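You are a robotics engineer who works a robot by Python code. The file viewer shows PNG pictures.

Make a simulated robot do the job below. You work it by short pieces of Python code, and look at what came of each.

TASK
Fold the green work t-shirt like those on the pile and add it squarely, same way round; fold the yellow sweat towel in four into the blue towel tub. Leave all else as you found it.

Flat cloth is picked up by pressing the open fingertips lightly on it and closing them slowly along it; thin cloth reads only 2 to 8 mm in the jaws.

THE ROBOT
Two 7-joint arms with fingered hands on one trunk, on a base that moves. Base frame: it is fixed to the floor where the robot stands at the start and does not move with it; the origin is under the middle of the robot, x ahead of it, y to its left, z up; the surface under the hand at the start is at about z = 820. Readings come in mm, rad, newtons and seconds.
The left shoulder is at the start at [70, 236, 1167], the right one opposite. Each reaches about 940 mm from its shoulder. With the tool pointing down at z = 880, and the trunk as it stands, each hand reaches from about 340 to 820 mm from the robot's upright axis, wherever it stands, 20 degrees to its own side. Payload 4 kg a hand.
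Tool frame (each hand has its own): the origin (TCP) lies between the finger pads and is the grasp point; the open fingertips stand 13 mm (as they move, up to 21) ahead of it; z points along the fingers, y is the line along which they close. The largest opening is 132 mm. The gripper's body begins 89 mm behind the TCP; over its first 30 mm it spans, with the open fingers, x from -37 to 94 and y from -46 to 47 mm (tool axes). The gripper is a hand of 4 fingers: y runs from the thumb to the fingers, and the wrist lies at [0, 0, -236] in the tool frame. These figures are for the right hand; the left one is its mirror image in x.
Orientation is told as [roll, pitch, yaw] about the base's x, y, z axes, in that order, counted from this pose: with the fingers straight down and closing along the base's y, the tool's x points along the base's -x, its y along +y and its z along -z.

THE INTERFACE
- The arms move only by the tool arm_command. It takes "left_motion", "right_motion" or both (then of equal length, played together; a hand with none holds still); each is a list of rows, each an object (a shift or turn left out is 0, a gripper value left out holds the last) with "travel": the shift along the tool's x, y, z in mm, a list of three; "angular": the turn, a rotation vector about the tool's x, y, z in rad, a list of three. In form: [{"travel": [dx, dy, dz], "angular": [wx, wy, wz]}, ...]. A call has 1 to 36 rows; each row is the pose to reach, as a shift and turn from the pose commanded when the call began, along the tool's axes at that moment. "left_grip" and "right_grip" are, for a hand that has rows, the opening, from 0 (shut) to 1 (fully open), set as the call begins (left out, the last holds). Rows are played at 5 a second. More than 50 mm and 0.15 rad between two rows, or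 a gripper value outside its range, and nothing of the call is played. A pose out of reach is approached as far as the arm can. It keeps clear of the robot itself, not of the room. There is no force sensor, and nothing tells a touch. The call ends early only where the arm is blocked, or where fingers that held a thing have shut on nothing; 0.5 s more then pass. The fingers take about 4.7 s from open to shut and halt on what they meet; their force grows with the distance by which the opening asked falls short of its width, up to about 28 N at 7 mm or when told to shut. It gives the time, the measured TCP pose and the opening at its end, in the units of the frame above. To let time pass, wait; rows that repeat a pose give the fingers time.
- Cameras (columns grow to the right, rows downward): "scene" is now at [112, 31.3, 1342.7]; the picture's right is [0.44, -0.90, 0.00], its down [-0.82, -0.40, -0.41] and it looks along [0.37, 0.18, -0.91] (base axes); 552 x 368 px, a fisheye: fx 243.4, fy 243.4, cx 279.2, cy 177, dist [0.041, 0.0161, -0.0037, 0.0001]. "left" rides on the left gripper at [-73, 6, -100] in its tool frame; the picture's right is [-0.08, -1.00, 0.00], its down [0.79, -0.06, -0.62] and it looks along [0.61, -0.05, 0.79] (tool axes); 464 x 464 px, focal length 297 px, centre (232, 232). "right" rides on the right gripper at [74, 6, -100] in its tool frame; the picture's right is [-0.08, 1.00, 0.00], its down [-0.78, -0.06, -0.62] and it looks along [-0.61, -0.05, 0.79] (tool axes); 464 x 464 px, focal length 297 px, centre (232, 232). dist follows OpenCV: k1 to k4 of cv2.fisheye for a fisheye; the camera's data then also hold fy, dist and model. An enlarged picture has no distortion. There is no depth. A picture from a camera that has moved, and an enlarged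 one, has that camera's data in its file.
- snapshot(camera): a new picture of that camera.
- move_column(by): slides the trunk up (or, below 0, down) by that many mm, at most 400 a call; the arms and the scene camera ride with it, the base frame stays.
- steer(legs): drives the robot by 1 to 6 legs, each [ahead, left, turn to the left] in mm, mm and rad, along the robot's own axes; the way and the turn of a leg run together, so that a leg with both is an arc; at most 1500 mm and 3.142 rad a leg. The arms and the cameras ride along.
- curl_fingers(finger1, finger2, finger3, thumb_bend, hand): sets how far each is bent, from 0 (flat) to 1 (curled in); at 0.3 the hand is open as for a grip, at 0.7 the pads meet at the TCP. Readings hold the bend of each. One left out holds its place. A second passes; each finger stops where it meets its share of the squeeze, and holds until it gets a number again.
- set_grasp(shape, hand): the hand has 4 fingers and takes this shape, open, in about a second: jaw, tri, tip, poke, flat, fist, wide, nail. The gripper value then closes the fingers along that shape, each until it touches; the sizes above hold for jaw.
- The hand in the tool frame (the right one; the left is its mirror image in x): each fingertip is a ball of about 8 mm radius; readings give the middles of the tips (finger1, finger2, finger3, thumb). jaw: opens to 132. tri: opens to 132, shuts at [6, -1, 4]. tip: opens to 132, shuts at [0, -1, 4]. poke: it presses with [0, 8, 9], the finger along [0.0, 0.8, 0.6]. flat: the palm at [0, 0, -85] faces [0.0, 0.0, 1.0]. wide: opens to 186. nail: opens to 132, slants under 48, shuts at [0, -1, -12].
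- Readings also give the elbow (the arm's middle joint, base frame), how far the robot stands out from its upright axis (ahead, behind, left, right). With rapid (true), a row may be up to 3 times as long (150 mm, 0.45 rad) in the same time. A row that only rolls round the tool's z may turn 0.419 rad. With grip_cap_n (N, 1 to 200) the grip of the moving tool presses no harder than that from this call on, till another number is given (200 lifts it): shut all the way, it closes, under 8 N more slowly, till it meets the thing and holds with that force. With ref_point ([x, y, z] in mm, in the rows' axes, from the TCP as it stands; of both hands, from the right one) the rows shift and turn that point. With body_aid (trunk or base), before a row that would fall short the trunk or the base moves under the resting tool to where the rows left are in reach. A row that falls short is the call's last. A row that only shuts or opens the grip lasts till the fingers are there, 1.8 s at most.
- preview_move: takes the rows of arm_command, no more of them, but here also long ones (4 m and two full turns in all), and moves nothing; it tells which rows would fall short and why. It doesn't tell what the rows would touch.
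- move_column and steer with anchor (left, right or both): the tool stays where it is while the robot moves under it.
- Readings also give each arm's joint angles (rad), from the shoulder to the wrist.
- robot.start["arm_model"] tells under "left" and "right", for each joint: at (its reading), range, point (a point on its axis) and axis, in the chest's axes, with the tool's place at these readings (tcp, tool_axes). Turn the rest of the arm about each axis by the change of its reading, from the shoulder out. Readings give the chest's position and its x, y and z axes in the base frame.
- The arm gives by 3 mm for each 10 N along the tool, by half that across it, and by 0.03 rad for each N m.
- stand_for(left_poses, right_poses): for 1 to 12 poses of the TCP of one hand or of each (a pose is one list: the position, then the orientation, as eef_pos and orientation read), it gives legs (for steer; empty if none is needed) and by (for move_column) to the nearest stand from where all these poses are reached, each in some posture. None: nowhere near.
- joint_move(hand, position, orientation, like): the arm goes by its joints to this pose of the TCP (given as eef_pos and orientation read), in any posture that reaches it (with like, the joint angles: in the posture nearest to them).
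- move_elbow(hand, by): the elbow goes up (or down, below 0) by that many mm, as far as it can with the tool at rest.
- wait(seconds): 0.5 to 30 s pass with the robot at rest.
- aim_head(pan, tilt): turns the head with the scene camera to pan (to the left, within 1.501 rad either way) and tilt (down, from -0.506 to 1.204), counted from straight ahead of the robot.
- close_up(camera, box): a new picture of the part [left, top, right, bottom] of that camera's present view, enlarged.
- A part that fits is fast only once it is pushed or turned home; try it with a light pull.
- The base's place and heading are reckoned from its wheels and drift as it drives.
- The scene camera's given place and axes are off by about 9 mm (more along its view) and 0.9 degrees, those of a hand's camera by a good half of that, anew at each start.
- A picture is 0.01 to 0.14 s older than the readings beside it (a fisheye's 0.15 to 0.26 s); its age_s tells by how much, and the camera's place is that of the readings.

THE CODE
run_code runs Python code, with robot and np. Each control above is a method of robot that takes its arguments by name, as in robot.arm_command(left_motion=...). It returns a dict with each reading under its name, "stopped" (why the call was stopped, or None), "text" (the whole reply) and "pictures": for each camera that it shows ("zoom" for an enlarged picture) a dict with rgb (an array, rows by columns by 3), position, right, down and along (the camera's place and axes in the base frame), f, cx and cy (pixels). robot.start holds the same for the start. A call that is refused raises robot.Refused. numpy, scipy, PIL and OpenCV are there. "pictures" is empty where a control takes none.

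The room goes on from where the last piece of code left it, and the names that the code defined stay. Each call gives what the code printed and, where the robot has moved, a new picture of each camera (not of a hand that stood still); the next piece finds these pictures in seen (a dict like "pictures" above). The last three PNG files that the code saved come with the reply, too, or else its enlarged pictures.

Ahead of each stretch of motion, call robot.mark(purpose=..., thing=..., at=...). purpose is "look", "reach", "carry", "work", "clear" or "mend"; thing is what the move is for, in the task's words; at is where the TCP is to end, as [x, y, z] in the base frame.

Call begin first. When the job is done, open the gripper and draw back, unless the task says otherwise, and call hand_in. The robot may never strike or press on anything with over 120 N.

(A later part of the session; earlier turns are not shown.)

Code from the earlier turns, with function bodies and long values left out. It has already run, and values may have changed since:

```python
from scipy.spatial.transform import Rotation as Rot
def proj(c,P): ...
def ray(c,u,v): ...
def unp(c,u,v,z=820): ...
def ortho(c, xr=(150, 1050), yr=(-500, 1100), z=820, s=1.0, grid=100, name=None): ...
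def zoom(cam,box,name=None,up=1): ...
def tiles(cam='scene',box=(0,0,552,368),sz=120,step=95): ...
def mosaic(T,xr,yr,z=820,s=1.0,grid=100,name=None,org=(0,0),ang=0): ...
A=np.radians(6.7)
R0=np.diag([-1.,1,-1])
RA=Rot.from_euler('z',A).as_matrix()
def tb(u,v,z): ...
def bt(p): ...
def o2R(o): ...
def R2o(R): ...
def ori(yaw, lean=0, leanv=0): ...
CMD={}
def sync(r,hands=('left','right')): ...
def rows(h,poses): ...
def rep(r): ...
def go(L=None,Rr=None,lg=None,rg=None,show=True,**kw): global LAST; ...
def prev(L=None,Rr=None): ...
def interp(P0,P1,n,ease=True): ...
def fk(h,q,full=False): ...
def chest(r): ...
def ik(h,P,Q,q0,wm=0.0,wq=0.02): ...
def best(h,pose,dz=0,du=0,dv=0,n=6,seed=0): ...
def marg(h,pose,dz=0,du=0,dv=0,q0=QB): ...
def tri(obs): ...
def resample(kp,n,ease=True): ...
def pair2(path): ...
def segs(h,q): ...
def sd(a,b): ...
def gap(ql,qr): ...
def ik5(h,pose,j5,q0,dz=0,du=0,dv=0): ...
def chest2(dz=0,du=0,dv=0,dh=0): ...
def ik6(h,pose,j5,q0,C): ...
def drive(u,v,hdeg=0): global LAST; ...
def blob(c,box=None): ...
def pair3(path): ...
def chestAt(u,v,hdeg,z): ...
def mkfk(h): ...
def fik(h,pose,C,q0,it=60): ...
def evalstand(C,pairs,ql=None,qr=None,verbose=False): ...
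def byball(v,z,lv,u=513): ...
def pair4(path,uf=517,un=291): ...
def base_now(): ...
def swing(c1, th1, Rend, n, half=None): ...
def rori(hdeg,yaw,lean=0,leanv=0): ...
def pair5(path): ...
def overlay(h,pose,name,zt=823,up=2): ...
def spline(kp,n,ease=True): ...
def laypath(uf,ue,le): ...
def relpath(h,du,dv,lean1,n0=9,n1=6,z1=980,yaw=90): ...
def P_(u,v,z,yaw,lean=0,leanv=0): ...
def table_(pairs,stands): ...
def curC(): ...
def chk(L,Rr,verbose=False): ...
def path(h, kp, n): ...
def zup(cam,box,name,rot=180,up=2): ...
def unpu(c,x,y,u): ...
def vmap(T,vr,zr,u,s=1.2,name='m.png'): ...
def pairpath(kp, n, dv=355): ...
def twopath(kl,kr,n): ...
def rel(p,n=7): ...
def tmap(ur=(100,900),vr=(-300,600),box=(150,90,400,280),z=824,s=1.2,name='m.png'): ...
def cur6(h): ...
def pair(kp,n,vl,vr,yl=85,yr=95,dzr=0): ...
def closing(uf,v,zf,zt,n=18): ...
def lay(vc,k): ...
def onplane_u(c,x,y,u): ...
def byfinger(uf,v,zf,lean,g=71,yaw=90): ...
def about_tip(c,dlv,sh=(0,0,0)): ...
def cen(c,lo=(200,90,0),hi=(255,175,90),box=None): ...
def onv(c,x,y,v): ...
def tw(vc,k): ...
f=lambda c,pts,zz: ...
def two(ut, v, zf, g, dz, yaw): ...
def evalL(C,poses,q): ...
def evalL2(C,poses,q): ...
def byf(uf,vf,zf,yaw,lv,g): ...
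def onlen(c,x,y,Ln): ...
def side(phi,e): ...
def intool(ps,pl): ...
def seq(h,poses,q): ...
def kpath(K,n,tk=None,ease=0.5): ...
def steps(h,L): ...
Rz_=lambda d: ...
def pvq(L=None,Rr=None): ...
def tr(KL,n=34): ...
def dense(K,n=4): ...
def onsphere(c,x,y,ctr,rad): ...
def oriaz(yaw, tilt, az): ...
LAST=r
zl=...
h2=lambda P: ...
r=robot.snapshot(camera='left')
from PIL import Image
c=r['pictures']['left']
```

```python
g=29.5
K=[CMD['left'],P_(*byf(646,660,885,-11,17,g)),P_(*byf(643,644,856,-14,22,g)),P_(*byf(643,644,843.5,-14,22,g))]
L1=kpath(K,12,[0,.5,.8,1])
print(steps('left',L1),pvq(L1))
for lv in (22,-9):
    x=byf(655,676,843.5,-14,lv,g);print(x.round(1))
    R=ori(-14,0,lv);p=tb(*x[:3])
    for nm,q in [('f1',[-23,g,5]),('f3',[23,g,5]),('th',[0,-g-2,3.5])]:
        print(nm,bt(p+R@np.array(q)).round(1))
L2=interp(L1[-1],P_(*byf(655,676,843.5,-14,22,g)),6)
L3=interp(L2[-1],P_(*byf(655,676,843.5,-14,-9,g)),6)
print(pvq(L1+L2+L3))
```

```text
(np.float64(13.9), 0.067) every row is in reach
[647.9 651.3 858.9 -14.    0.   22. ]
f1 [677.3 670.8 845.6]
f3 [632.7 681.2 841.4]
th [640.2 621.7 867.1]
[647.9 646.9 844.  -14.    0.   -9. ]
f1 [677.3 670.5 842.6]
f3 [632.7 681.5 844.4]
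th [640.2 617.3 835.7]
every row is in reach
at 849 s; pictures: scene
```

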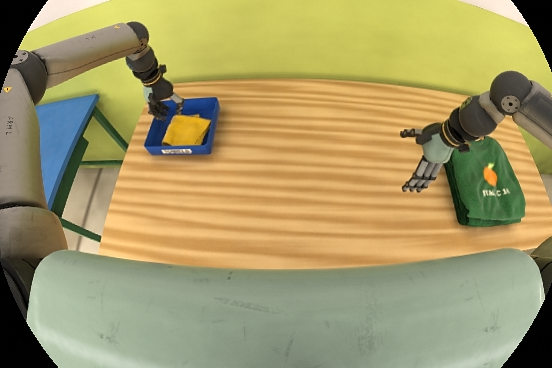

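```python
def ori2(yaw,tilt,lean=0):
    return RA@Rot.from_euler('z',yaw,degrees=True).as_matrix()@Rot.from_euler('y',lean,degrees=True).as_matrix()@Rot.from_euler('x',-tilt,degrees=True).as_matrix()@R0
def F_(uf,vf,zf,yaw,tilt,g,lean=0):
    R=ori2(yaw,tilt,lean);return (tb(uf,vf,zf)-R@np.array([0,g,5.]),R)
def tipsw(r,h='left'):
    p=np.array(r[h+'_eef_pos']);R=o2R(r[h+'_orientation'])
    return [bt(p+R@np.array(q)).round(1).tolist() for q in r[h+'_fingertips']]
K=[CMD['left'],F_(646,660,885,-11,17,g),F_(643,644,856,-14,22,g),F_(643,644,843.5,-14,22,g)]
L1=kpath(K,12,[0,.5,.8,1])
t=pvq(L1);print(steps('left',L1),t)
if 'every row' in t:
    robot.mark(purpose='mend',thing='yellow sweat towel',at=L1[-1][0].tolist())
    r=go(L1,lg=0.33);print(tipsw(r))
    zoom('scene',[155,105,222,155],'s0.png',1.5)
    zoom('left',[0,0,464,464],'l0.png',1.3)
```

```text
(np.float64(13.8), 0.069) every row is in reach
t 852.0 stopped None
left uvz [637.2 620.  859.9] err [0.4 0.7 0.7] rot [-0.001 -0.002  0.002] w 43.5 bend [0.57, 0.57, 0.57, 0.57]
   tips [[-22.5, 30.2, 5.3], [0.1, 29.6, 5.7], [23.3, 28.3, 4.6], [-0.6, -31.7, 4.3]] j [1.541, 0.506, -2.285, 0.867, -0.801, 0.787, -2.766]
right uvz [ 410.3   10.7 1001. ] err [0.3 0.7 1. ] rot [0.003 0.    0.004] w 131.6 bend [0.3, 0.3, 0.3, 0.29]
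   tips [[22.9, 74.2, 4.3], [0.3, 73.8, 4.9], [-23.5, 73.6, 5.1], [-0.4, -76.4, 3.8]] j [1.909, 1.347, -1.977, 2.251, -1.244, -0.03, -0.686]
[[665.3, 639.9, 843.7], [643.2, 644.6, 843.5], [620.5, 649.4, 845.0], [630.3, 589.8, 867.8]]
at 852 s; pictures: scene, left, s0.png, l0.png
```

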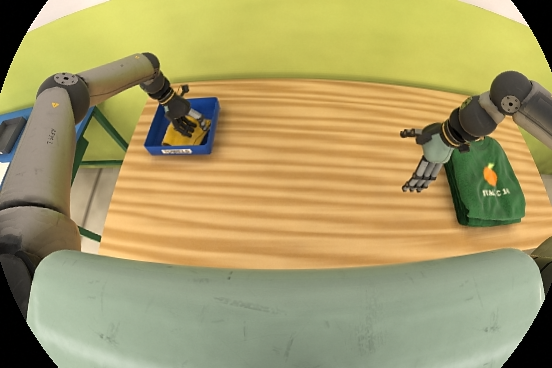

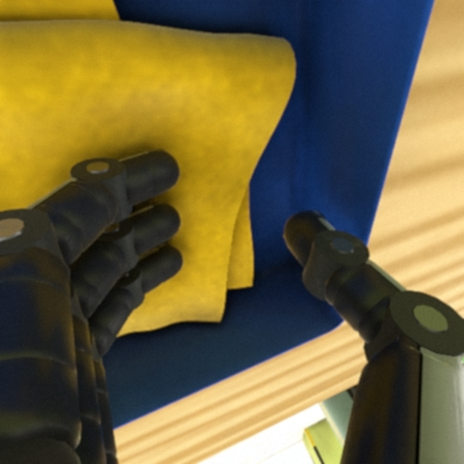

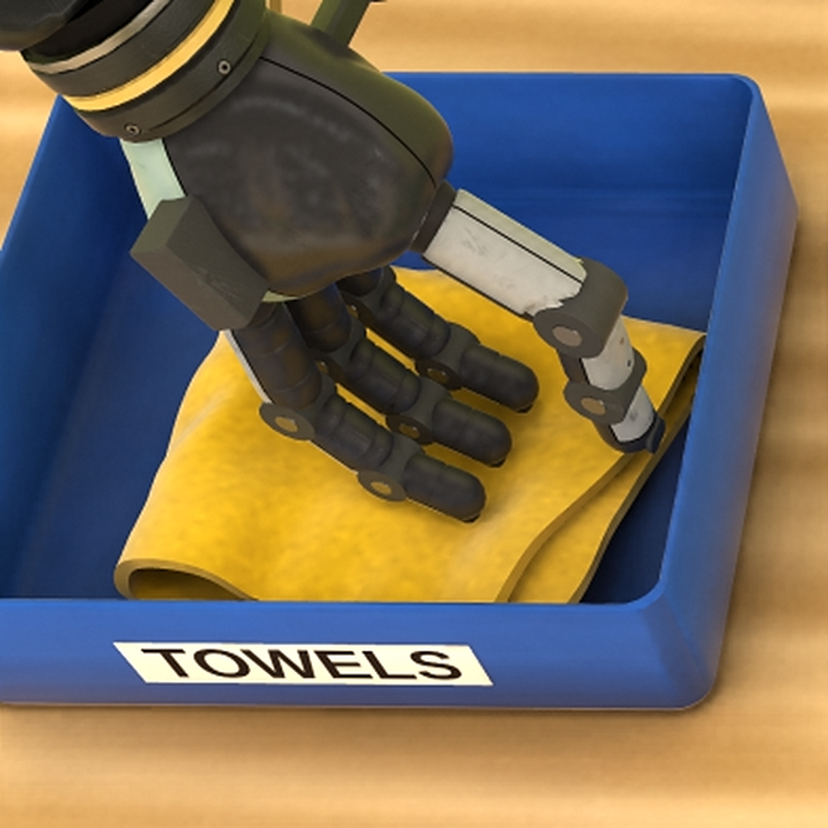

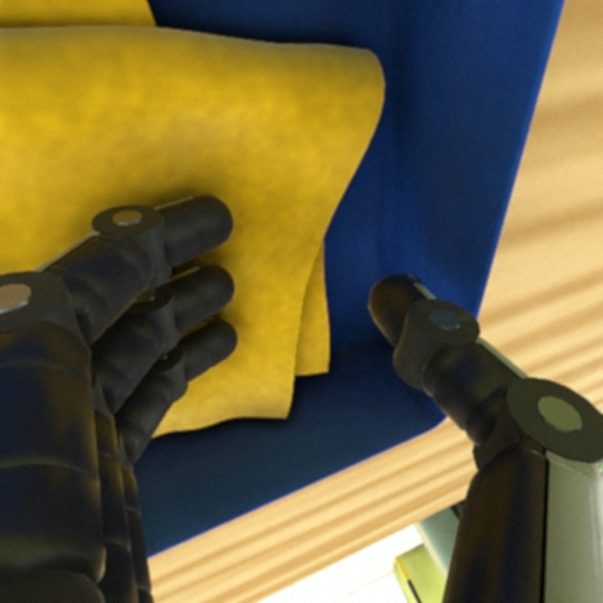

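```python
L=[F_(643,644,841,-14,22,g)]+interp(F_(643,644,841,-14,22,g),F_(655,676,841,-14,22,g),7)
print(steps('left',L))
robot.mark(purpose='mend',thing='yellow sweat towel',at=L[-1][0].tolist())
r=go(L);print(tipsw(r))
zoom('scene',[155,105,222,155],'s0.png',1.5)
c=zoom('left',[0,0,464,464],'l0.png',1.3)
mosaic([c],(520,780),(540,820),z=832,s=3.5,grid=20,ang=A,name='m0.png');
```

```text
(np.float64(6.1), 0.0)
t 854.1 stopped None
left uvz [649.7 651.1 858.1] err [ 0.9 -0.1  1.4] rot [-0.002  0.     0.001] w 43.7 bend [0.57, 0.57, 0.57, 0.57]
   tips [[-22.5, 30.2, 5.3], [0.1, 29.6, 5.7], [22.9, 30.3, 5.3], [-0.6, -31.7, 4.3]] j [1.497, 0.452, -2.36, 0.674, -0.789, 0.93, -2.826]
right uvz [ 410.2   10.4 1001.1] err [0.2 0.4 1.1] rot [0.003 0.    0.004] w 131.6 bend [0.3, 0.3, 0.3, 0.29]
   tips [[22.9, 74.2, 4.3], [0.3, 73.8, 4.9], [-23.5, 73.6, 5.1], [-0.4, -76.4, 3.8]] j [1.909, 1.347, -1.977, 2.25, -1.243, -0.031, -0.688]
[[677.8, 671.0, 841.8], [655.7, 675.7, 841.7], [633.8, 682.0, 841.8], [642.8, 620.9, 866.1]]
at 854 s; pictures: scene, left, s0.png, l0.png, m0.png
```

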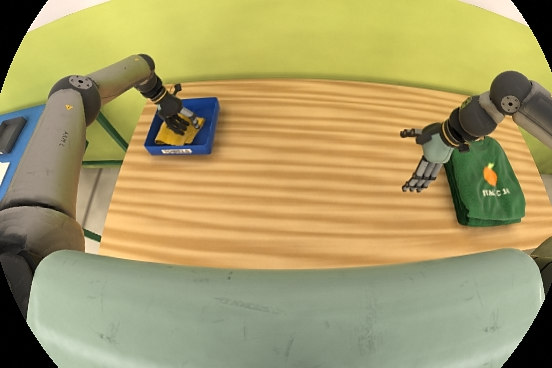

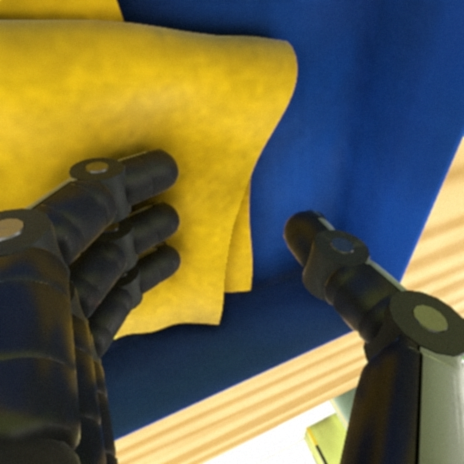

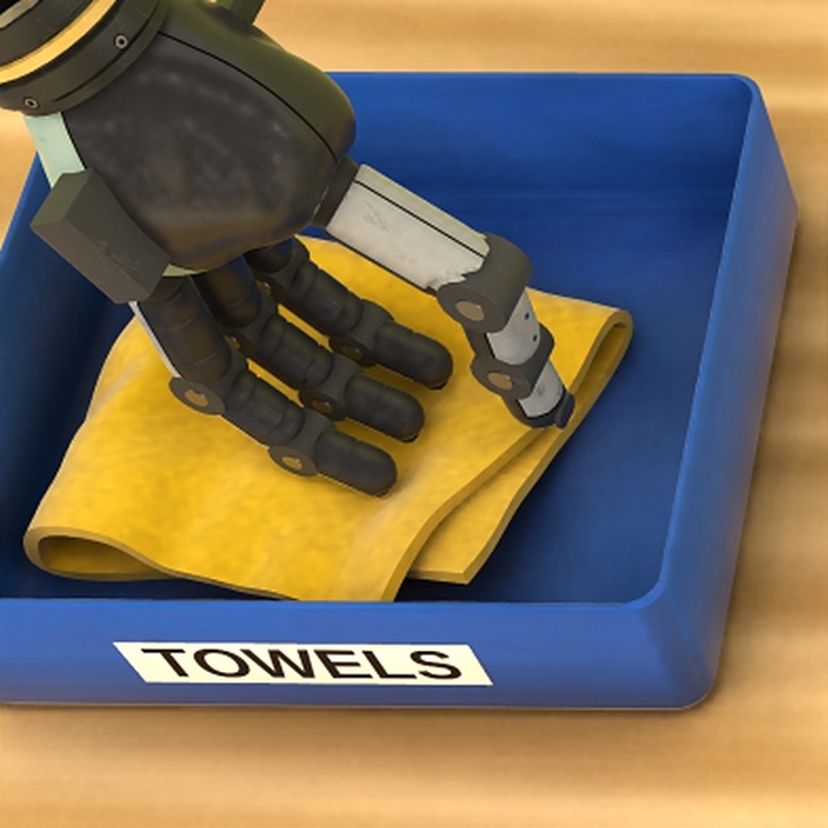

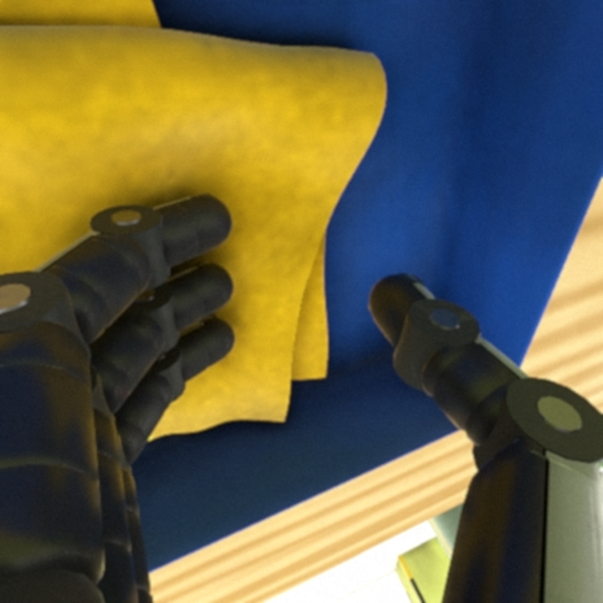

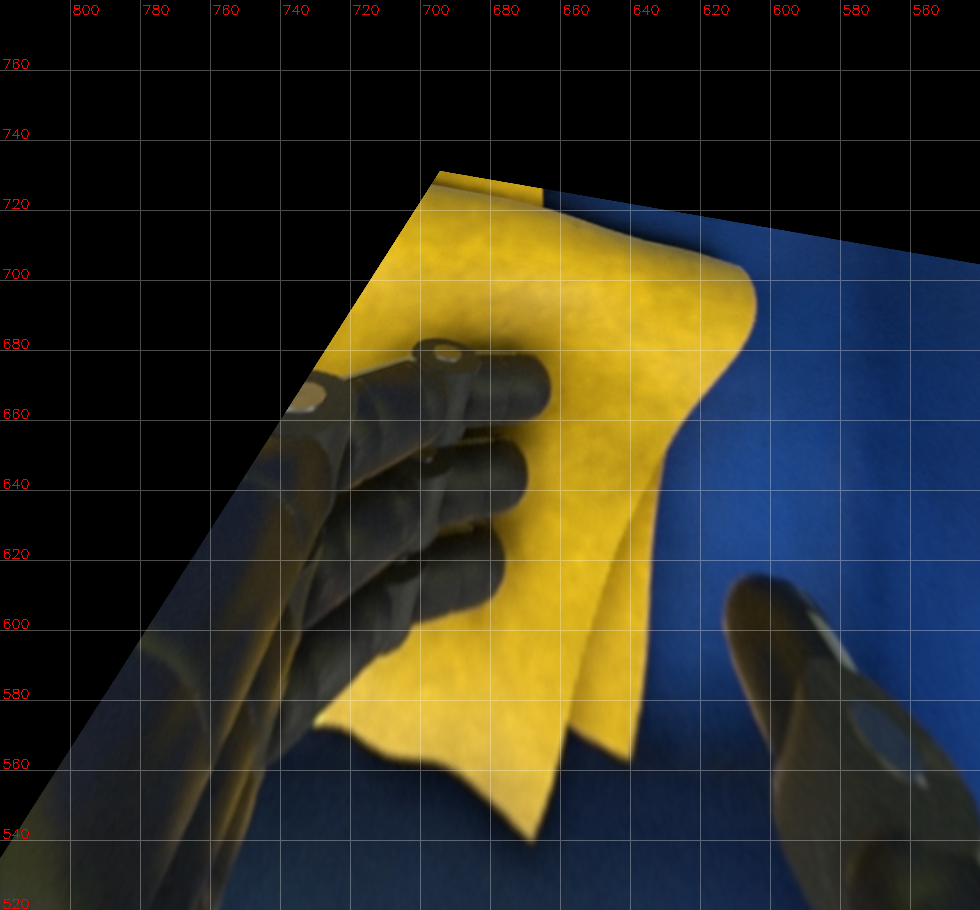

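```python
c=seen['left'];p=np.array(LAST['left_eef_pos']);R=o2R(LAST['left_orientation'])
def totool(x,y,xt):
    o=R.T@(np.array(c['position'])-p);d=R.T@ray(c,x,y);return (o+d*(xt-o[0])/d[0]).round(1)
for nm,(x,y),xt in [('tip',(303,230),0),('j1',(343,245),-10),('j2',(430,318),-11),('j2 outer',(464,330),-11),('j1 outer',(367,250),-10),('f j1',(97,168),-33),('f j2',(5,228),-34)]:
    print(nm,totool(x,y,xt))
print(f(c,[(400,284),(463,135),(420,245)],878),f(c,[(345,200),(352,100)],824))
for tl in(-6,-9,-11):
    P=F_(655,676,841.3,-14,tl,g)
    print(tl,[bt(P[0]+P[1]@np.array(q)).round(1).tolist() for q in ([-.6,-31.7,4.3],totool(343,245,-10)*[0,1,1],totool(430,318,-11)*[0,1,1])])
```

```text
tip [  0.  -30.2  -0.2]
j1 [-10.  -38.  -20.8]
j2 [-11.  -52.6 -50.6]
j2 outer [-11.  -60.  -53.9]
j1 outer [-10.  -45.9 -22.7]
f j1 [-33.   41.  -21.1]
f j2 [-34.   48.4 -51.4]
[[575.0, 562.0], [668.0, 560.0], [607.0, 558.0]] [[603.0, 563.0], [669.0, 568.0]]
-6 [[640.8, 616.7, 835.6], [638.1, 608.2, 859.9], [633.8, 591.1, 888.0]]
-9 [[640.9, 617.1, 832.4], [637.9, 607.4, 856.2], [633.3, 588.9, 883.4]]
-11 [[641.0, 617.4, 830.3], [637.8, 606.9, 853.7], [632.9, 587.5, 880.2]]
at 854 s; pictures: none, as the robot has not moved
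```

```python
n=8
L=[]
for i in range(1,n+1):
    t=i/n;t=.5*t+.5*(3*t*t-2*t**3)
    L.append(F_(655-0.7*t,676-3*t,841,-14,22-32*t,g))
t=pvq(L);print(steps('left',L),t)
if 'every row' in t:
    robot.mark(purpose='mend',thing='yellow sweat towel',at=L[-1][0].tolist())
    r=go(L);print(tipsw(r))
    zoom('scene',[155,105,222,155],'s0.png',1.5)
    c=zoom('left',[116,116,348,348],'l0.png',1.5)
```

```text
(np.float64(2.8), 0.086) every row is in reach
t 856.2 stopped None
left uvz [647.4 643.8 842.9] err [ 0.4 -0.2  2.1] rot [-0.006 -0.003 -0.002] w 43.5 bend [0.57, 0.57, 0.56, 0.57]
   tips [[-22.5, 30.2, 5.3], [0.1, 29.6, 5.7], [22.6, 31.1, 4.9], [-0.6, -31.7, 4.3]] j [1.585, 0.374, -2.321, 1.03, -0.993, 0.22, -2.613]
right uvz [ 410.    10.2 1000.8] err [-0.   0.2  0.8] rot [0.003 0.    0.004] w 131.6 bend [0.3, 0.3, 0.3, 0.29]
   tips [[22.9, 74.2, 4.3], [0.3, 73.8, 4.9], [-23.5, 73.6, 5.1], [-0.4, -76.4, 3.8]] j [1.906, 1.347, -1.979, 2.25, -1.239, -0.033, -0.688]
[[676.7, 668.0, 842.8], [654.7, 673.0, 842.3], [633.2, 679.8, 843.2], [640.6, 614.0, 833.3]]
at 856 s; pictures: scene, left, s0.png, l0.png
```

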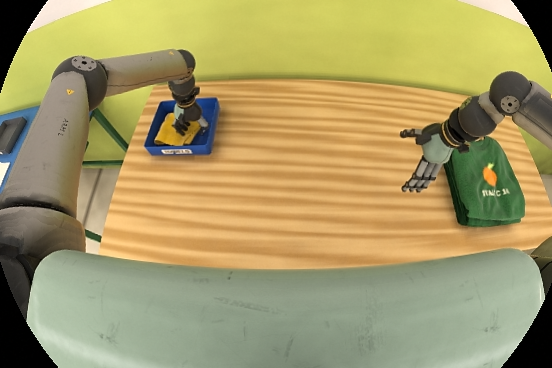

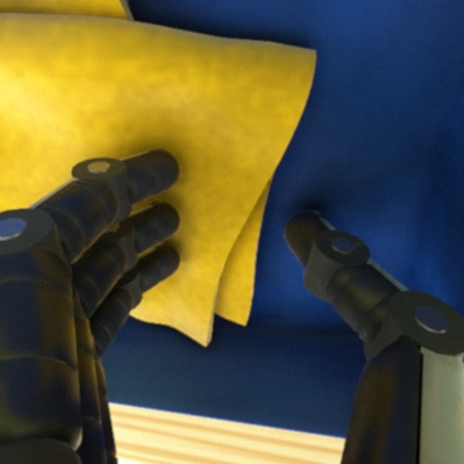

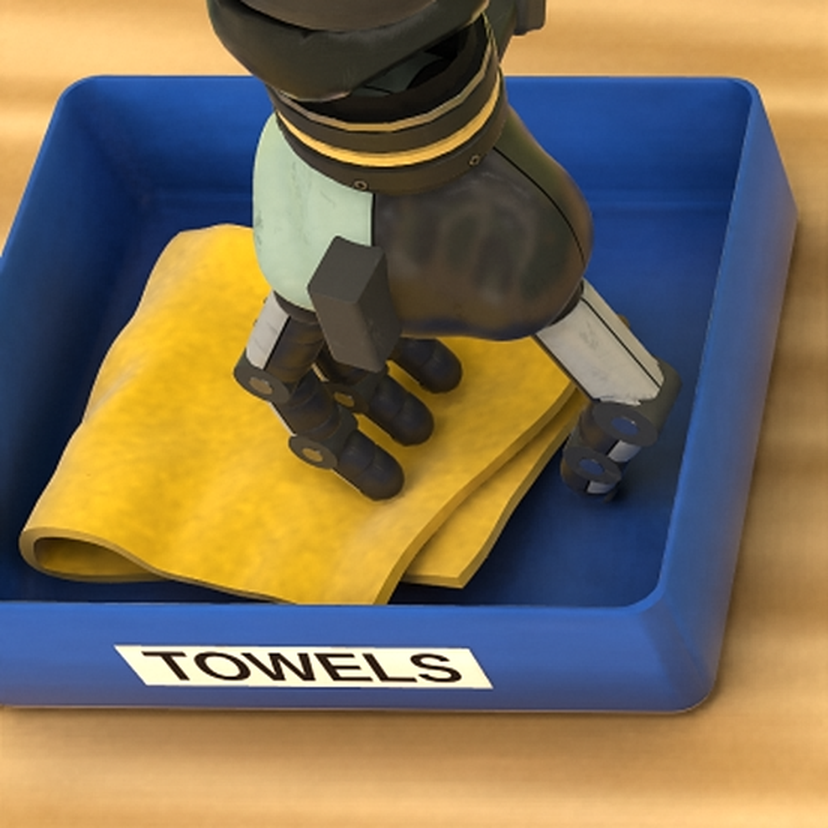

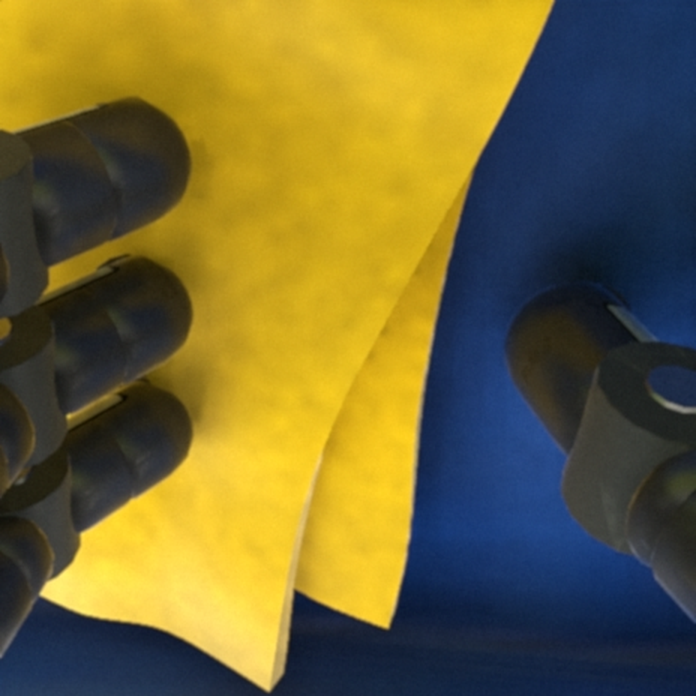

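```python
def closeF(u,v,z,yaw,w0,w1,dz=10.4,rate=5.6,tmax=19,extra=1):
    L=[];w=w0
    while True:
        w=max(w1,w-rate);d=w+18
        L.append(F_(u,v,z,yaw,-min(tmax,np.degrees(np.arcsin(min(.9,dz/d)))),8+w/2))
        if w<=w1: break
    return L+[L[-1]]*extra
L=closeF(654.3,673,841,-14,43.5,17,extra=0)
print(len(L),steps('left',L),pvq(L))
robot.mark(purpose='mend',thing='yellow sweat towel',at=L[-1][0].tolist())
r=go(L,lg=17/132);print(tipsw(r))
zoom('scene',[160,112,215,150],'s0.png',1.5)
c=zoom('left',[116,116,348,348],'l0.png',1.5)
```

```text
5 (np.float64(2.7), 0.034) every row is in reach
t 857.7 stopped None
left uvz [650.8 656.  842.8] err [ 0.6 -0.3  1.9] rot [ 0.002 -0.002  0.001] w 12.9 bend [0.71, 0.68, 0.69, 0.68]
   tips [[-22.9, 7.7, 2.8], [0.2, 13.1, 3.9], [23.5, 11.3, 3.5], [0.1, -7.3, -0.5]] j [1.567, 0.332, -2.316, 1.011, -1.068, 0.106, -2.592]
right uvz [ 410.    10.  1000.8] err [-0.   0.   0.8] rot [0.004 0.002 0.004] w 131.6 bend [0.3, 0.3, 0.3, 0.29]
   tips [[22.9, 74.2, 4.3], [0.3, 73.8, 4.9], [-23.5, 73.6, 5.1], [-0.4, -76.4, 3.8]] j [1.909, 1.347, -1.977, 2.251, -1.243, -0.03, -0.686]
[[675.0, 658.4, 842.5], [653.9, 669.3, 843.0], [630.8, 673.1, 842.8], [649.0, 649.1, 841.1]]
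at 858 s; pictures: scene, left, s0.png, l0.png
```

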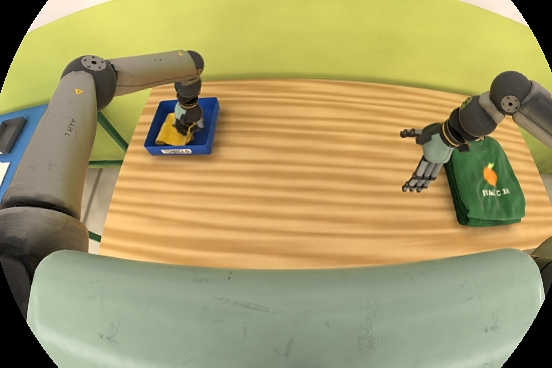

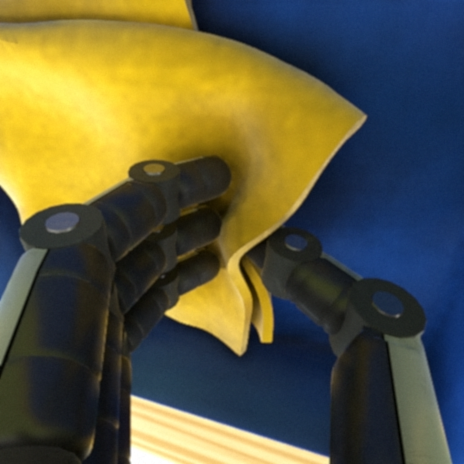

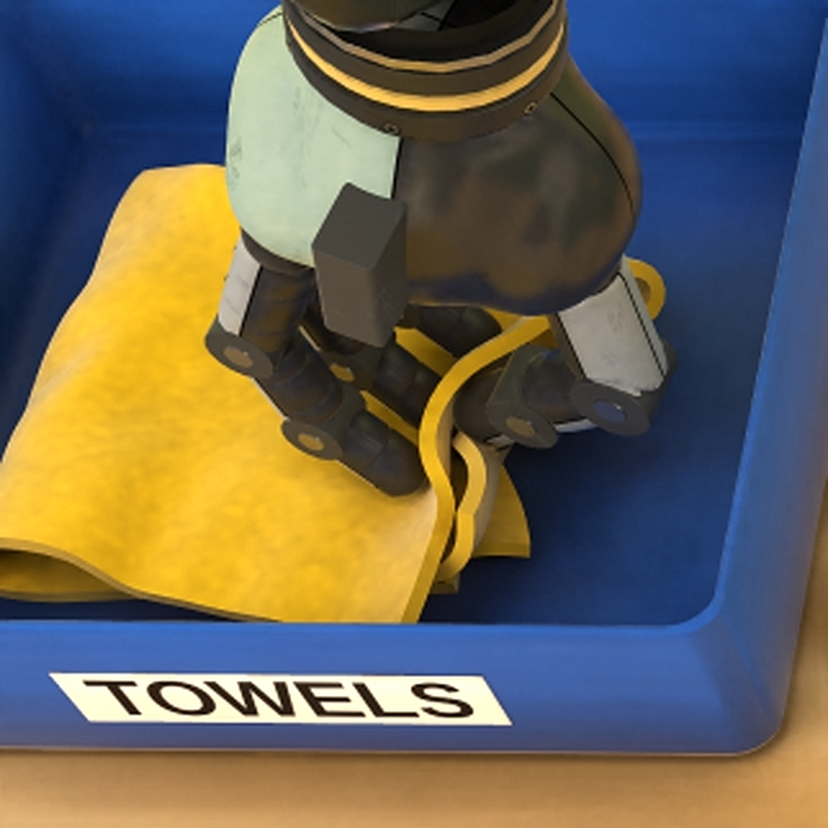

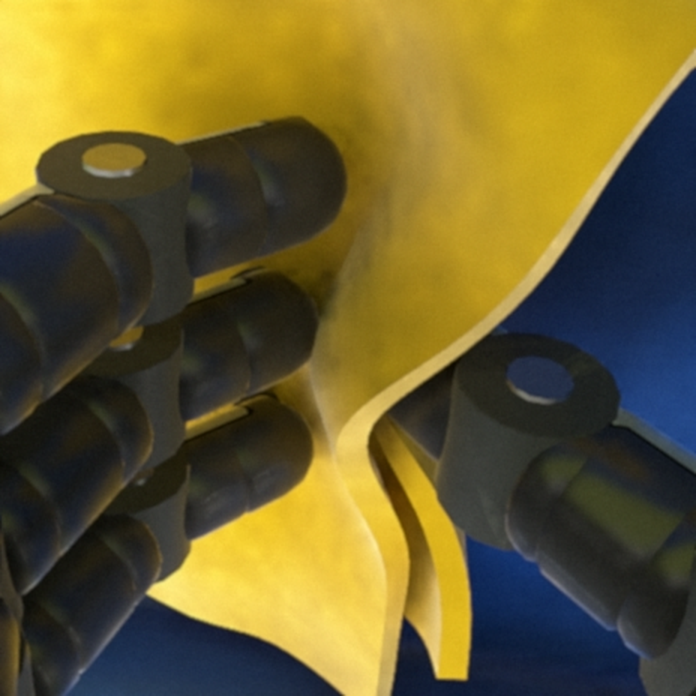

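```python
zoom('scene',[180,125,202,147],'s0.png',1.6)
c=zoom('left',[200,210,300,310],'l0.png',1.8)
z=zoom('scene',[180,125,202,147])
print(z['rgb'].shape)
```

```text
(552, 552, 3)
at 858 s; pictures: s0.png, l0.png
```

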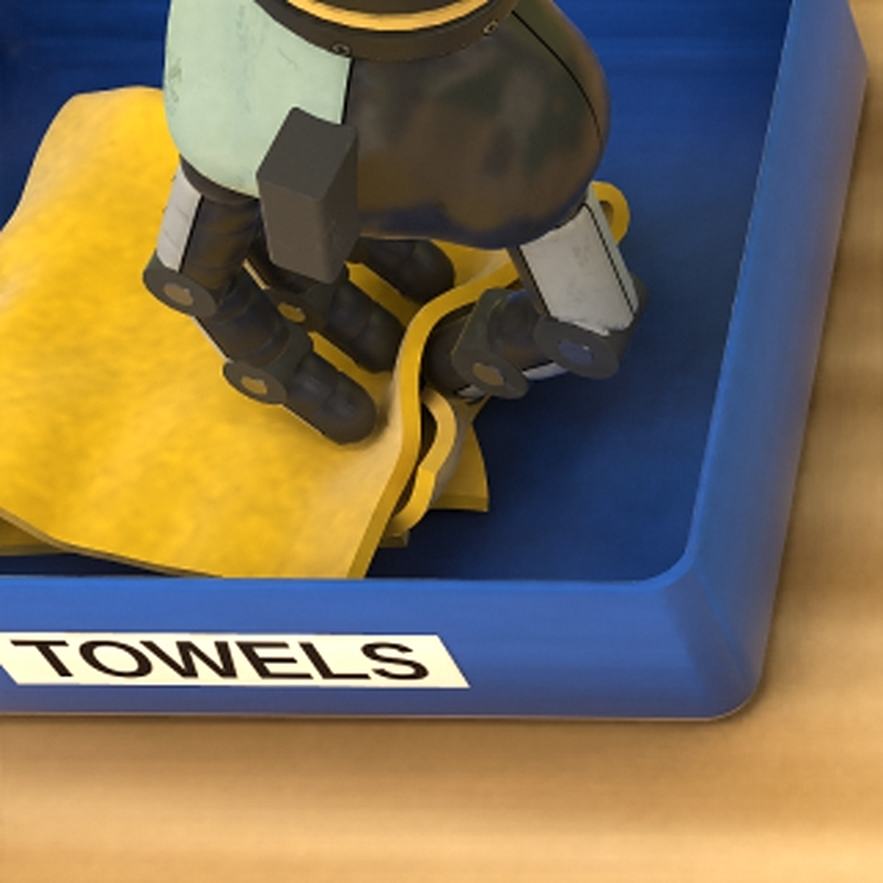

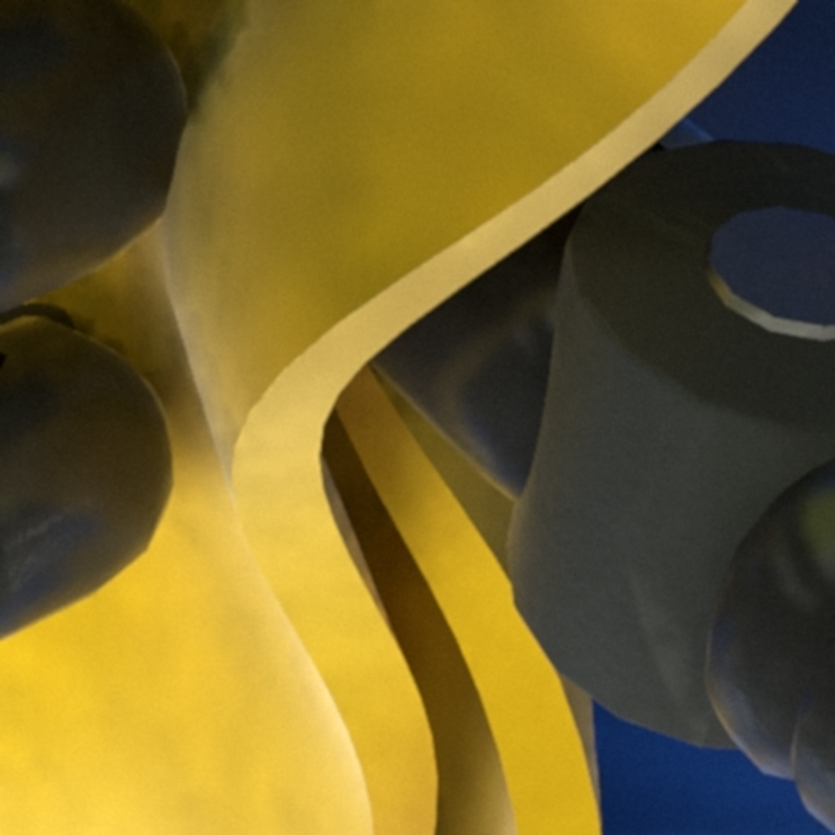

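```python
zs=zoom('scene',[170,115,215,150],'s0.png',1.8)
zs=dict(zs);zs['position']=np.array(zs['position'])+tb(11.7,15.7,0)
zl=zoom('left',[130,150,400,420],'l0.png',2)
print(zs['rgb'].shape,zl['rgb'].shape)
for q,nm in zip(tipsw(LAST),'123t'):
    print(nm,(proj(zs,tb(*q))*1.8).round(0),(proj(zl,tb(*q))*2).round(0))
```

```text
(552, 552, 3) (464, 464, 3)
1 [496. 366.] [293.  67.]
2 [431. 441.] [242. 229.]
3 [397. 526.] [253. 370.]
t [523. 462.] [407. 260.]
at 858 s; pictures: s0.png, l0.png
```

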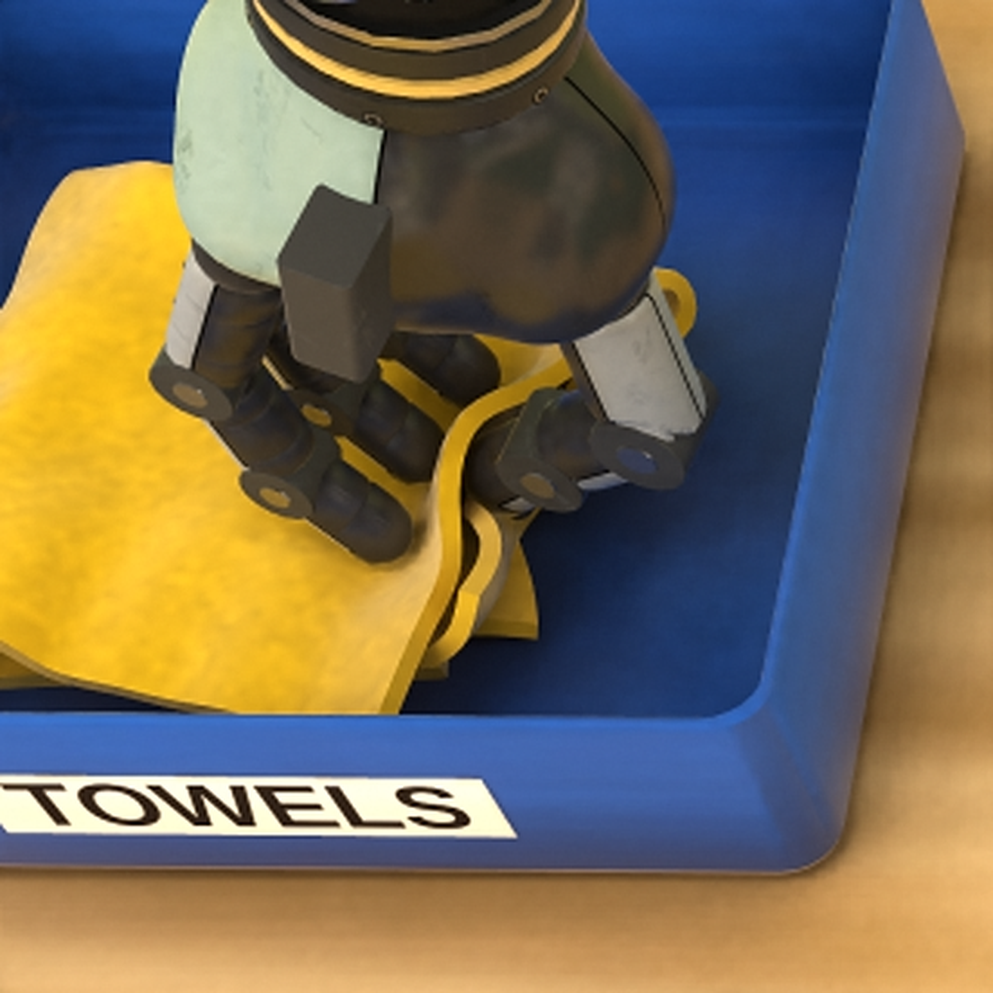

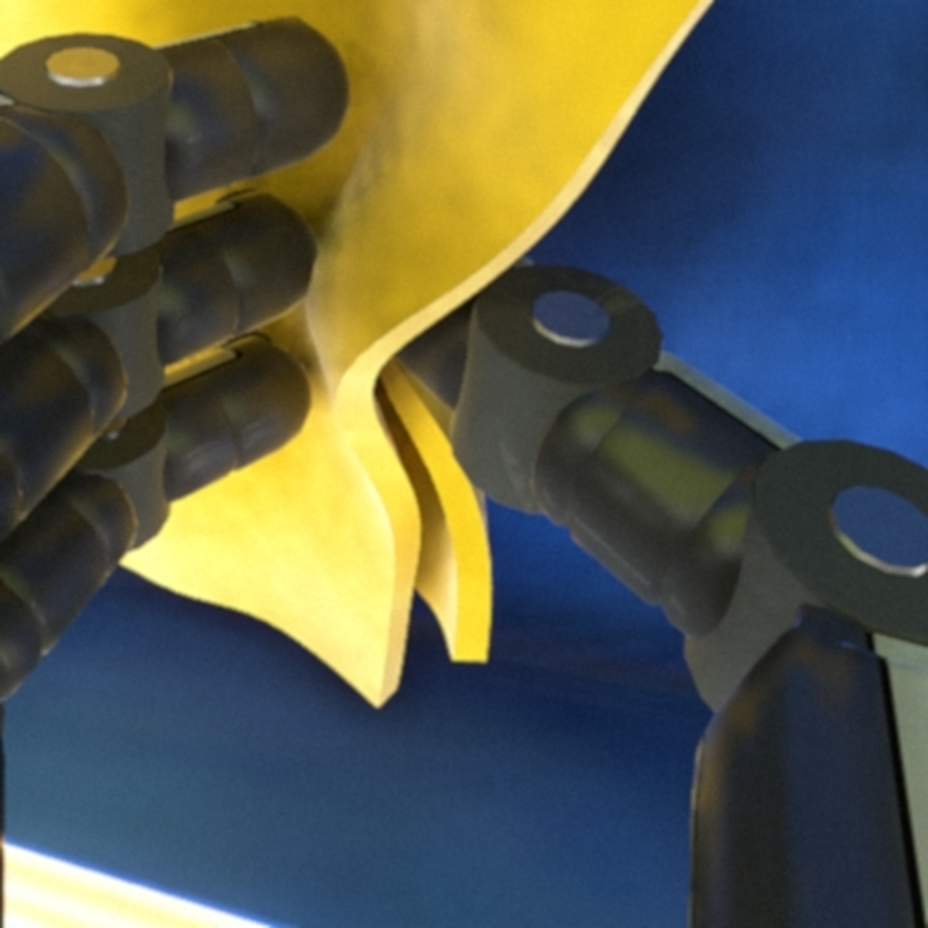

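```python
zs2=dict(zs);zs2['position']=np.array(zs['position'])+tb(3,-3.5,0)
for q,nm in zip(tipsw(LAST),'123t'): print(nm,(proj(zs2,tb(*q))*1.8).round(0))
print('flat corners',f(zs2,[(538/1.8,635/1.8),(447/1.8,675/1.8),(523/1.8,545/1.8)],826))
print('standing corner',tri([(zs2,468/1.8,595/1.8),(zl,470/2,660/2)]))
print('L3 edge at thumb',tri([(zs2,475/1.8,510/1.8),(zl,395/2,375/2)]))
print('L4 edge',tri([(zs2,455/1.8,440/1.8),(zl,375/2,355/2)]))
print(proj(zl,tb(*f(zs2,[(538/1.8,635/1.8)],826)[0],826))*2)
```

```text
1 [478. 377.]
2 [413. 452.]
3 [379. 538.]
t [505. 473.]
flat corners [[616.0, 642.0], [606.0, 660.0], [641.0, 649.0]]
standing corner (array([600.5, 641.9, 861.9]), [[1.9, 0.4], [-2.4, 0.5]])
L3 edge at thumb (array([634.9, 651.4, 846.4]), [[0.8, 0.3], [-1.1, 0.2]])
L4 edge (array([645.4, 651.7, 856.3]), [[6.5, 1.5], [-10.1, 2.2]])
[506.18214697 390.2641071 ]
at 858 s; pictures: none, as the robot has not moved
```

```python
robot.mark(purpose='mend',thing='yellow sweat towel',at=CMD['left'][0].tolist())
r=robot.curl_fingers(thumb_bend=0.63,hand='left');LAST=r;rep(r);print(tipsw(r))
zs=zoom('scene',[170,115,215,150],'s0.png',1.6)
zl=zoom('left',[130,150,400,420],'l0.png',1.8)
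```

```text
t 859.1 stopped None
left uvz [650.3 655.5 843. ] err [ 0.2 -0.8  2.1] rot [ 0.002 -0.002  0.001] w 24.0 bend [0.69, 0.68, 0.68, 0.63]
   tips [[-23.2, 10.9, 3.7], [0.1, 12.0, 5.4], [23.6, 12.2, 3.8], [-0.1, -20.1, 3.2]] j [1.567, 0.332, -2.314, 1.014, -1.068, 0.105, -2.59]
right uvz [ 410.    10.  1000.8] err [-0.   0.   0.8] rot [0.004 0.002 0.004] w 131.6 bend [0.3, 0.3, 0.3, 0.29]
   tips [[22.9, 74.2, 4.3], [0.3, 73.8, 4.9], [-23.5, 73.6, 5.1], [-0.4, -76.4, 3.8]] j [1.909, 1.347, -1.977, 2.251, -1.243, -0.03, -0.686]
[[675.6, 661.1, 842.8], [653.4, 668.2, 841.4], [630.5, 673.6, 843.0], [646.1, 637.8, 833.9]]
at 859 s; pictures: scene, left, s0.png, l0.png
```

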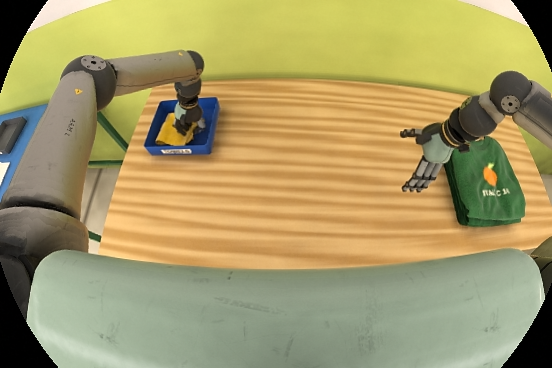

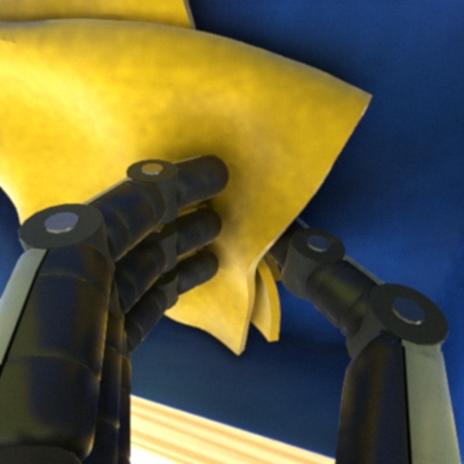

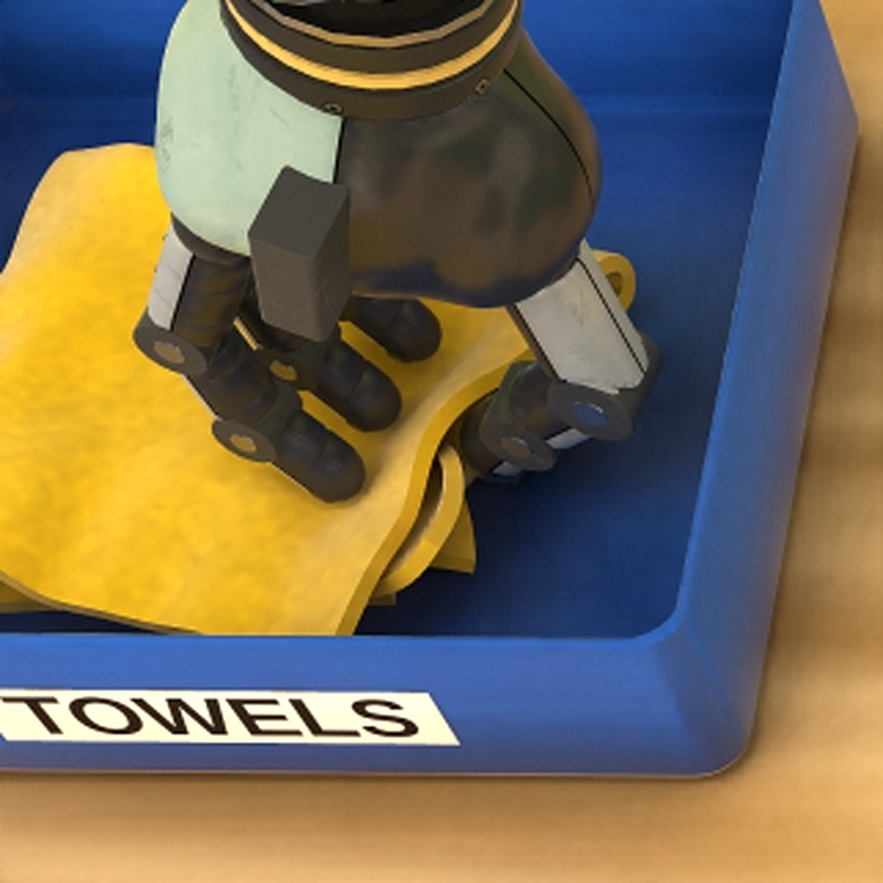

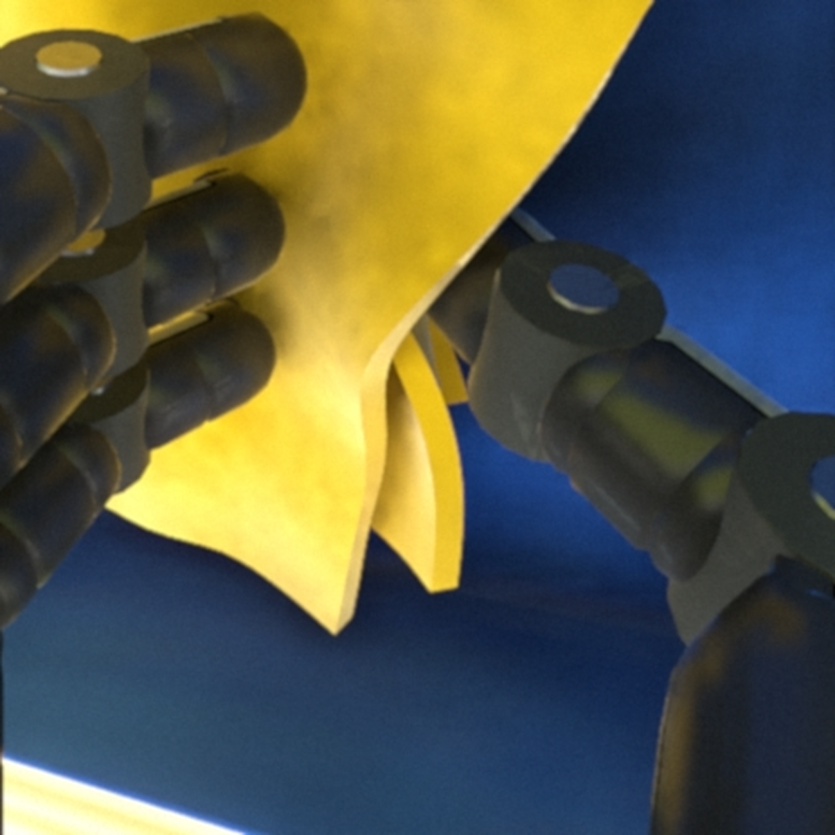

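```python
zs2=dict(zs);zs2['position']=np.array(zs['position'])+tb(14.7,12.2,0)
print('L3 edge at thumb',tri([(zs2,443/1.6,455/1.6),(zl,408/1.8,345/1.8)]))
robot.mark(purpose='mend',thing='yellow sweat towel',at=CMD['left'][0].tolist())
r=robot.curl_fingers(thumb_bend=0.74,finger2=0.74,finger1=0.67,finger3=0.67,hand='left');LAST=r;rep(r);print(tipsw(r))
zs=zoom('scene',[170,115,215,150],'s0.png',1.6)
zl=zoom('left',[130,150,400,420],'l0.png',1.8)
```

```text
L3 edge at thumb (array([633.7, 644.8, 846.7]), [[4.3, 0.8], [-6.3, 1.4]])
t 860.0 stopped None
left uvz [649.9 655.2 843. ] err [-0.3 -1.1  2.1] rot [ 0.002 -0.002  0.001] w 17.0 bend [0.68, 0.7, 0.67, 0.69]
   tips [[-22.8, 11.8, 4.9], [0.0, 9.1, 4.1], [23.0, 13.4, 5.1], [-0.4, -9.7, 2.7]] j [1.567, 0.332, -2.314, 1.014, -1.07, 0.106, -2.59]
right uvz [ 410.     9.9 1000.8] err [-0.  -0.1  0.8] rot [0.005 0.    0.004] w 131.6 bend [0.3, 0.3, 0.3, 0.29]
   tips [[22.9, 74.2, 4.3], [0.3, 73.8, 4.9], [-23.5, 73.6, 5.1], [-0.4, -76.4, 3.8]] j [1.909, 1.347, -1.977, 2.25, -1.243, -0.03, -0.686]
[[675.1, 662.0, 841.9], [652.3, 664.8, 841.8], [631.0, 674.6, 842.1], [648.2, 646.9, 837.5]]
at 860 s; pictures: scene, left, s0.png, l0.png
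```

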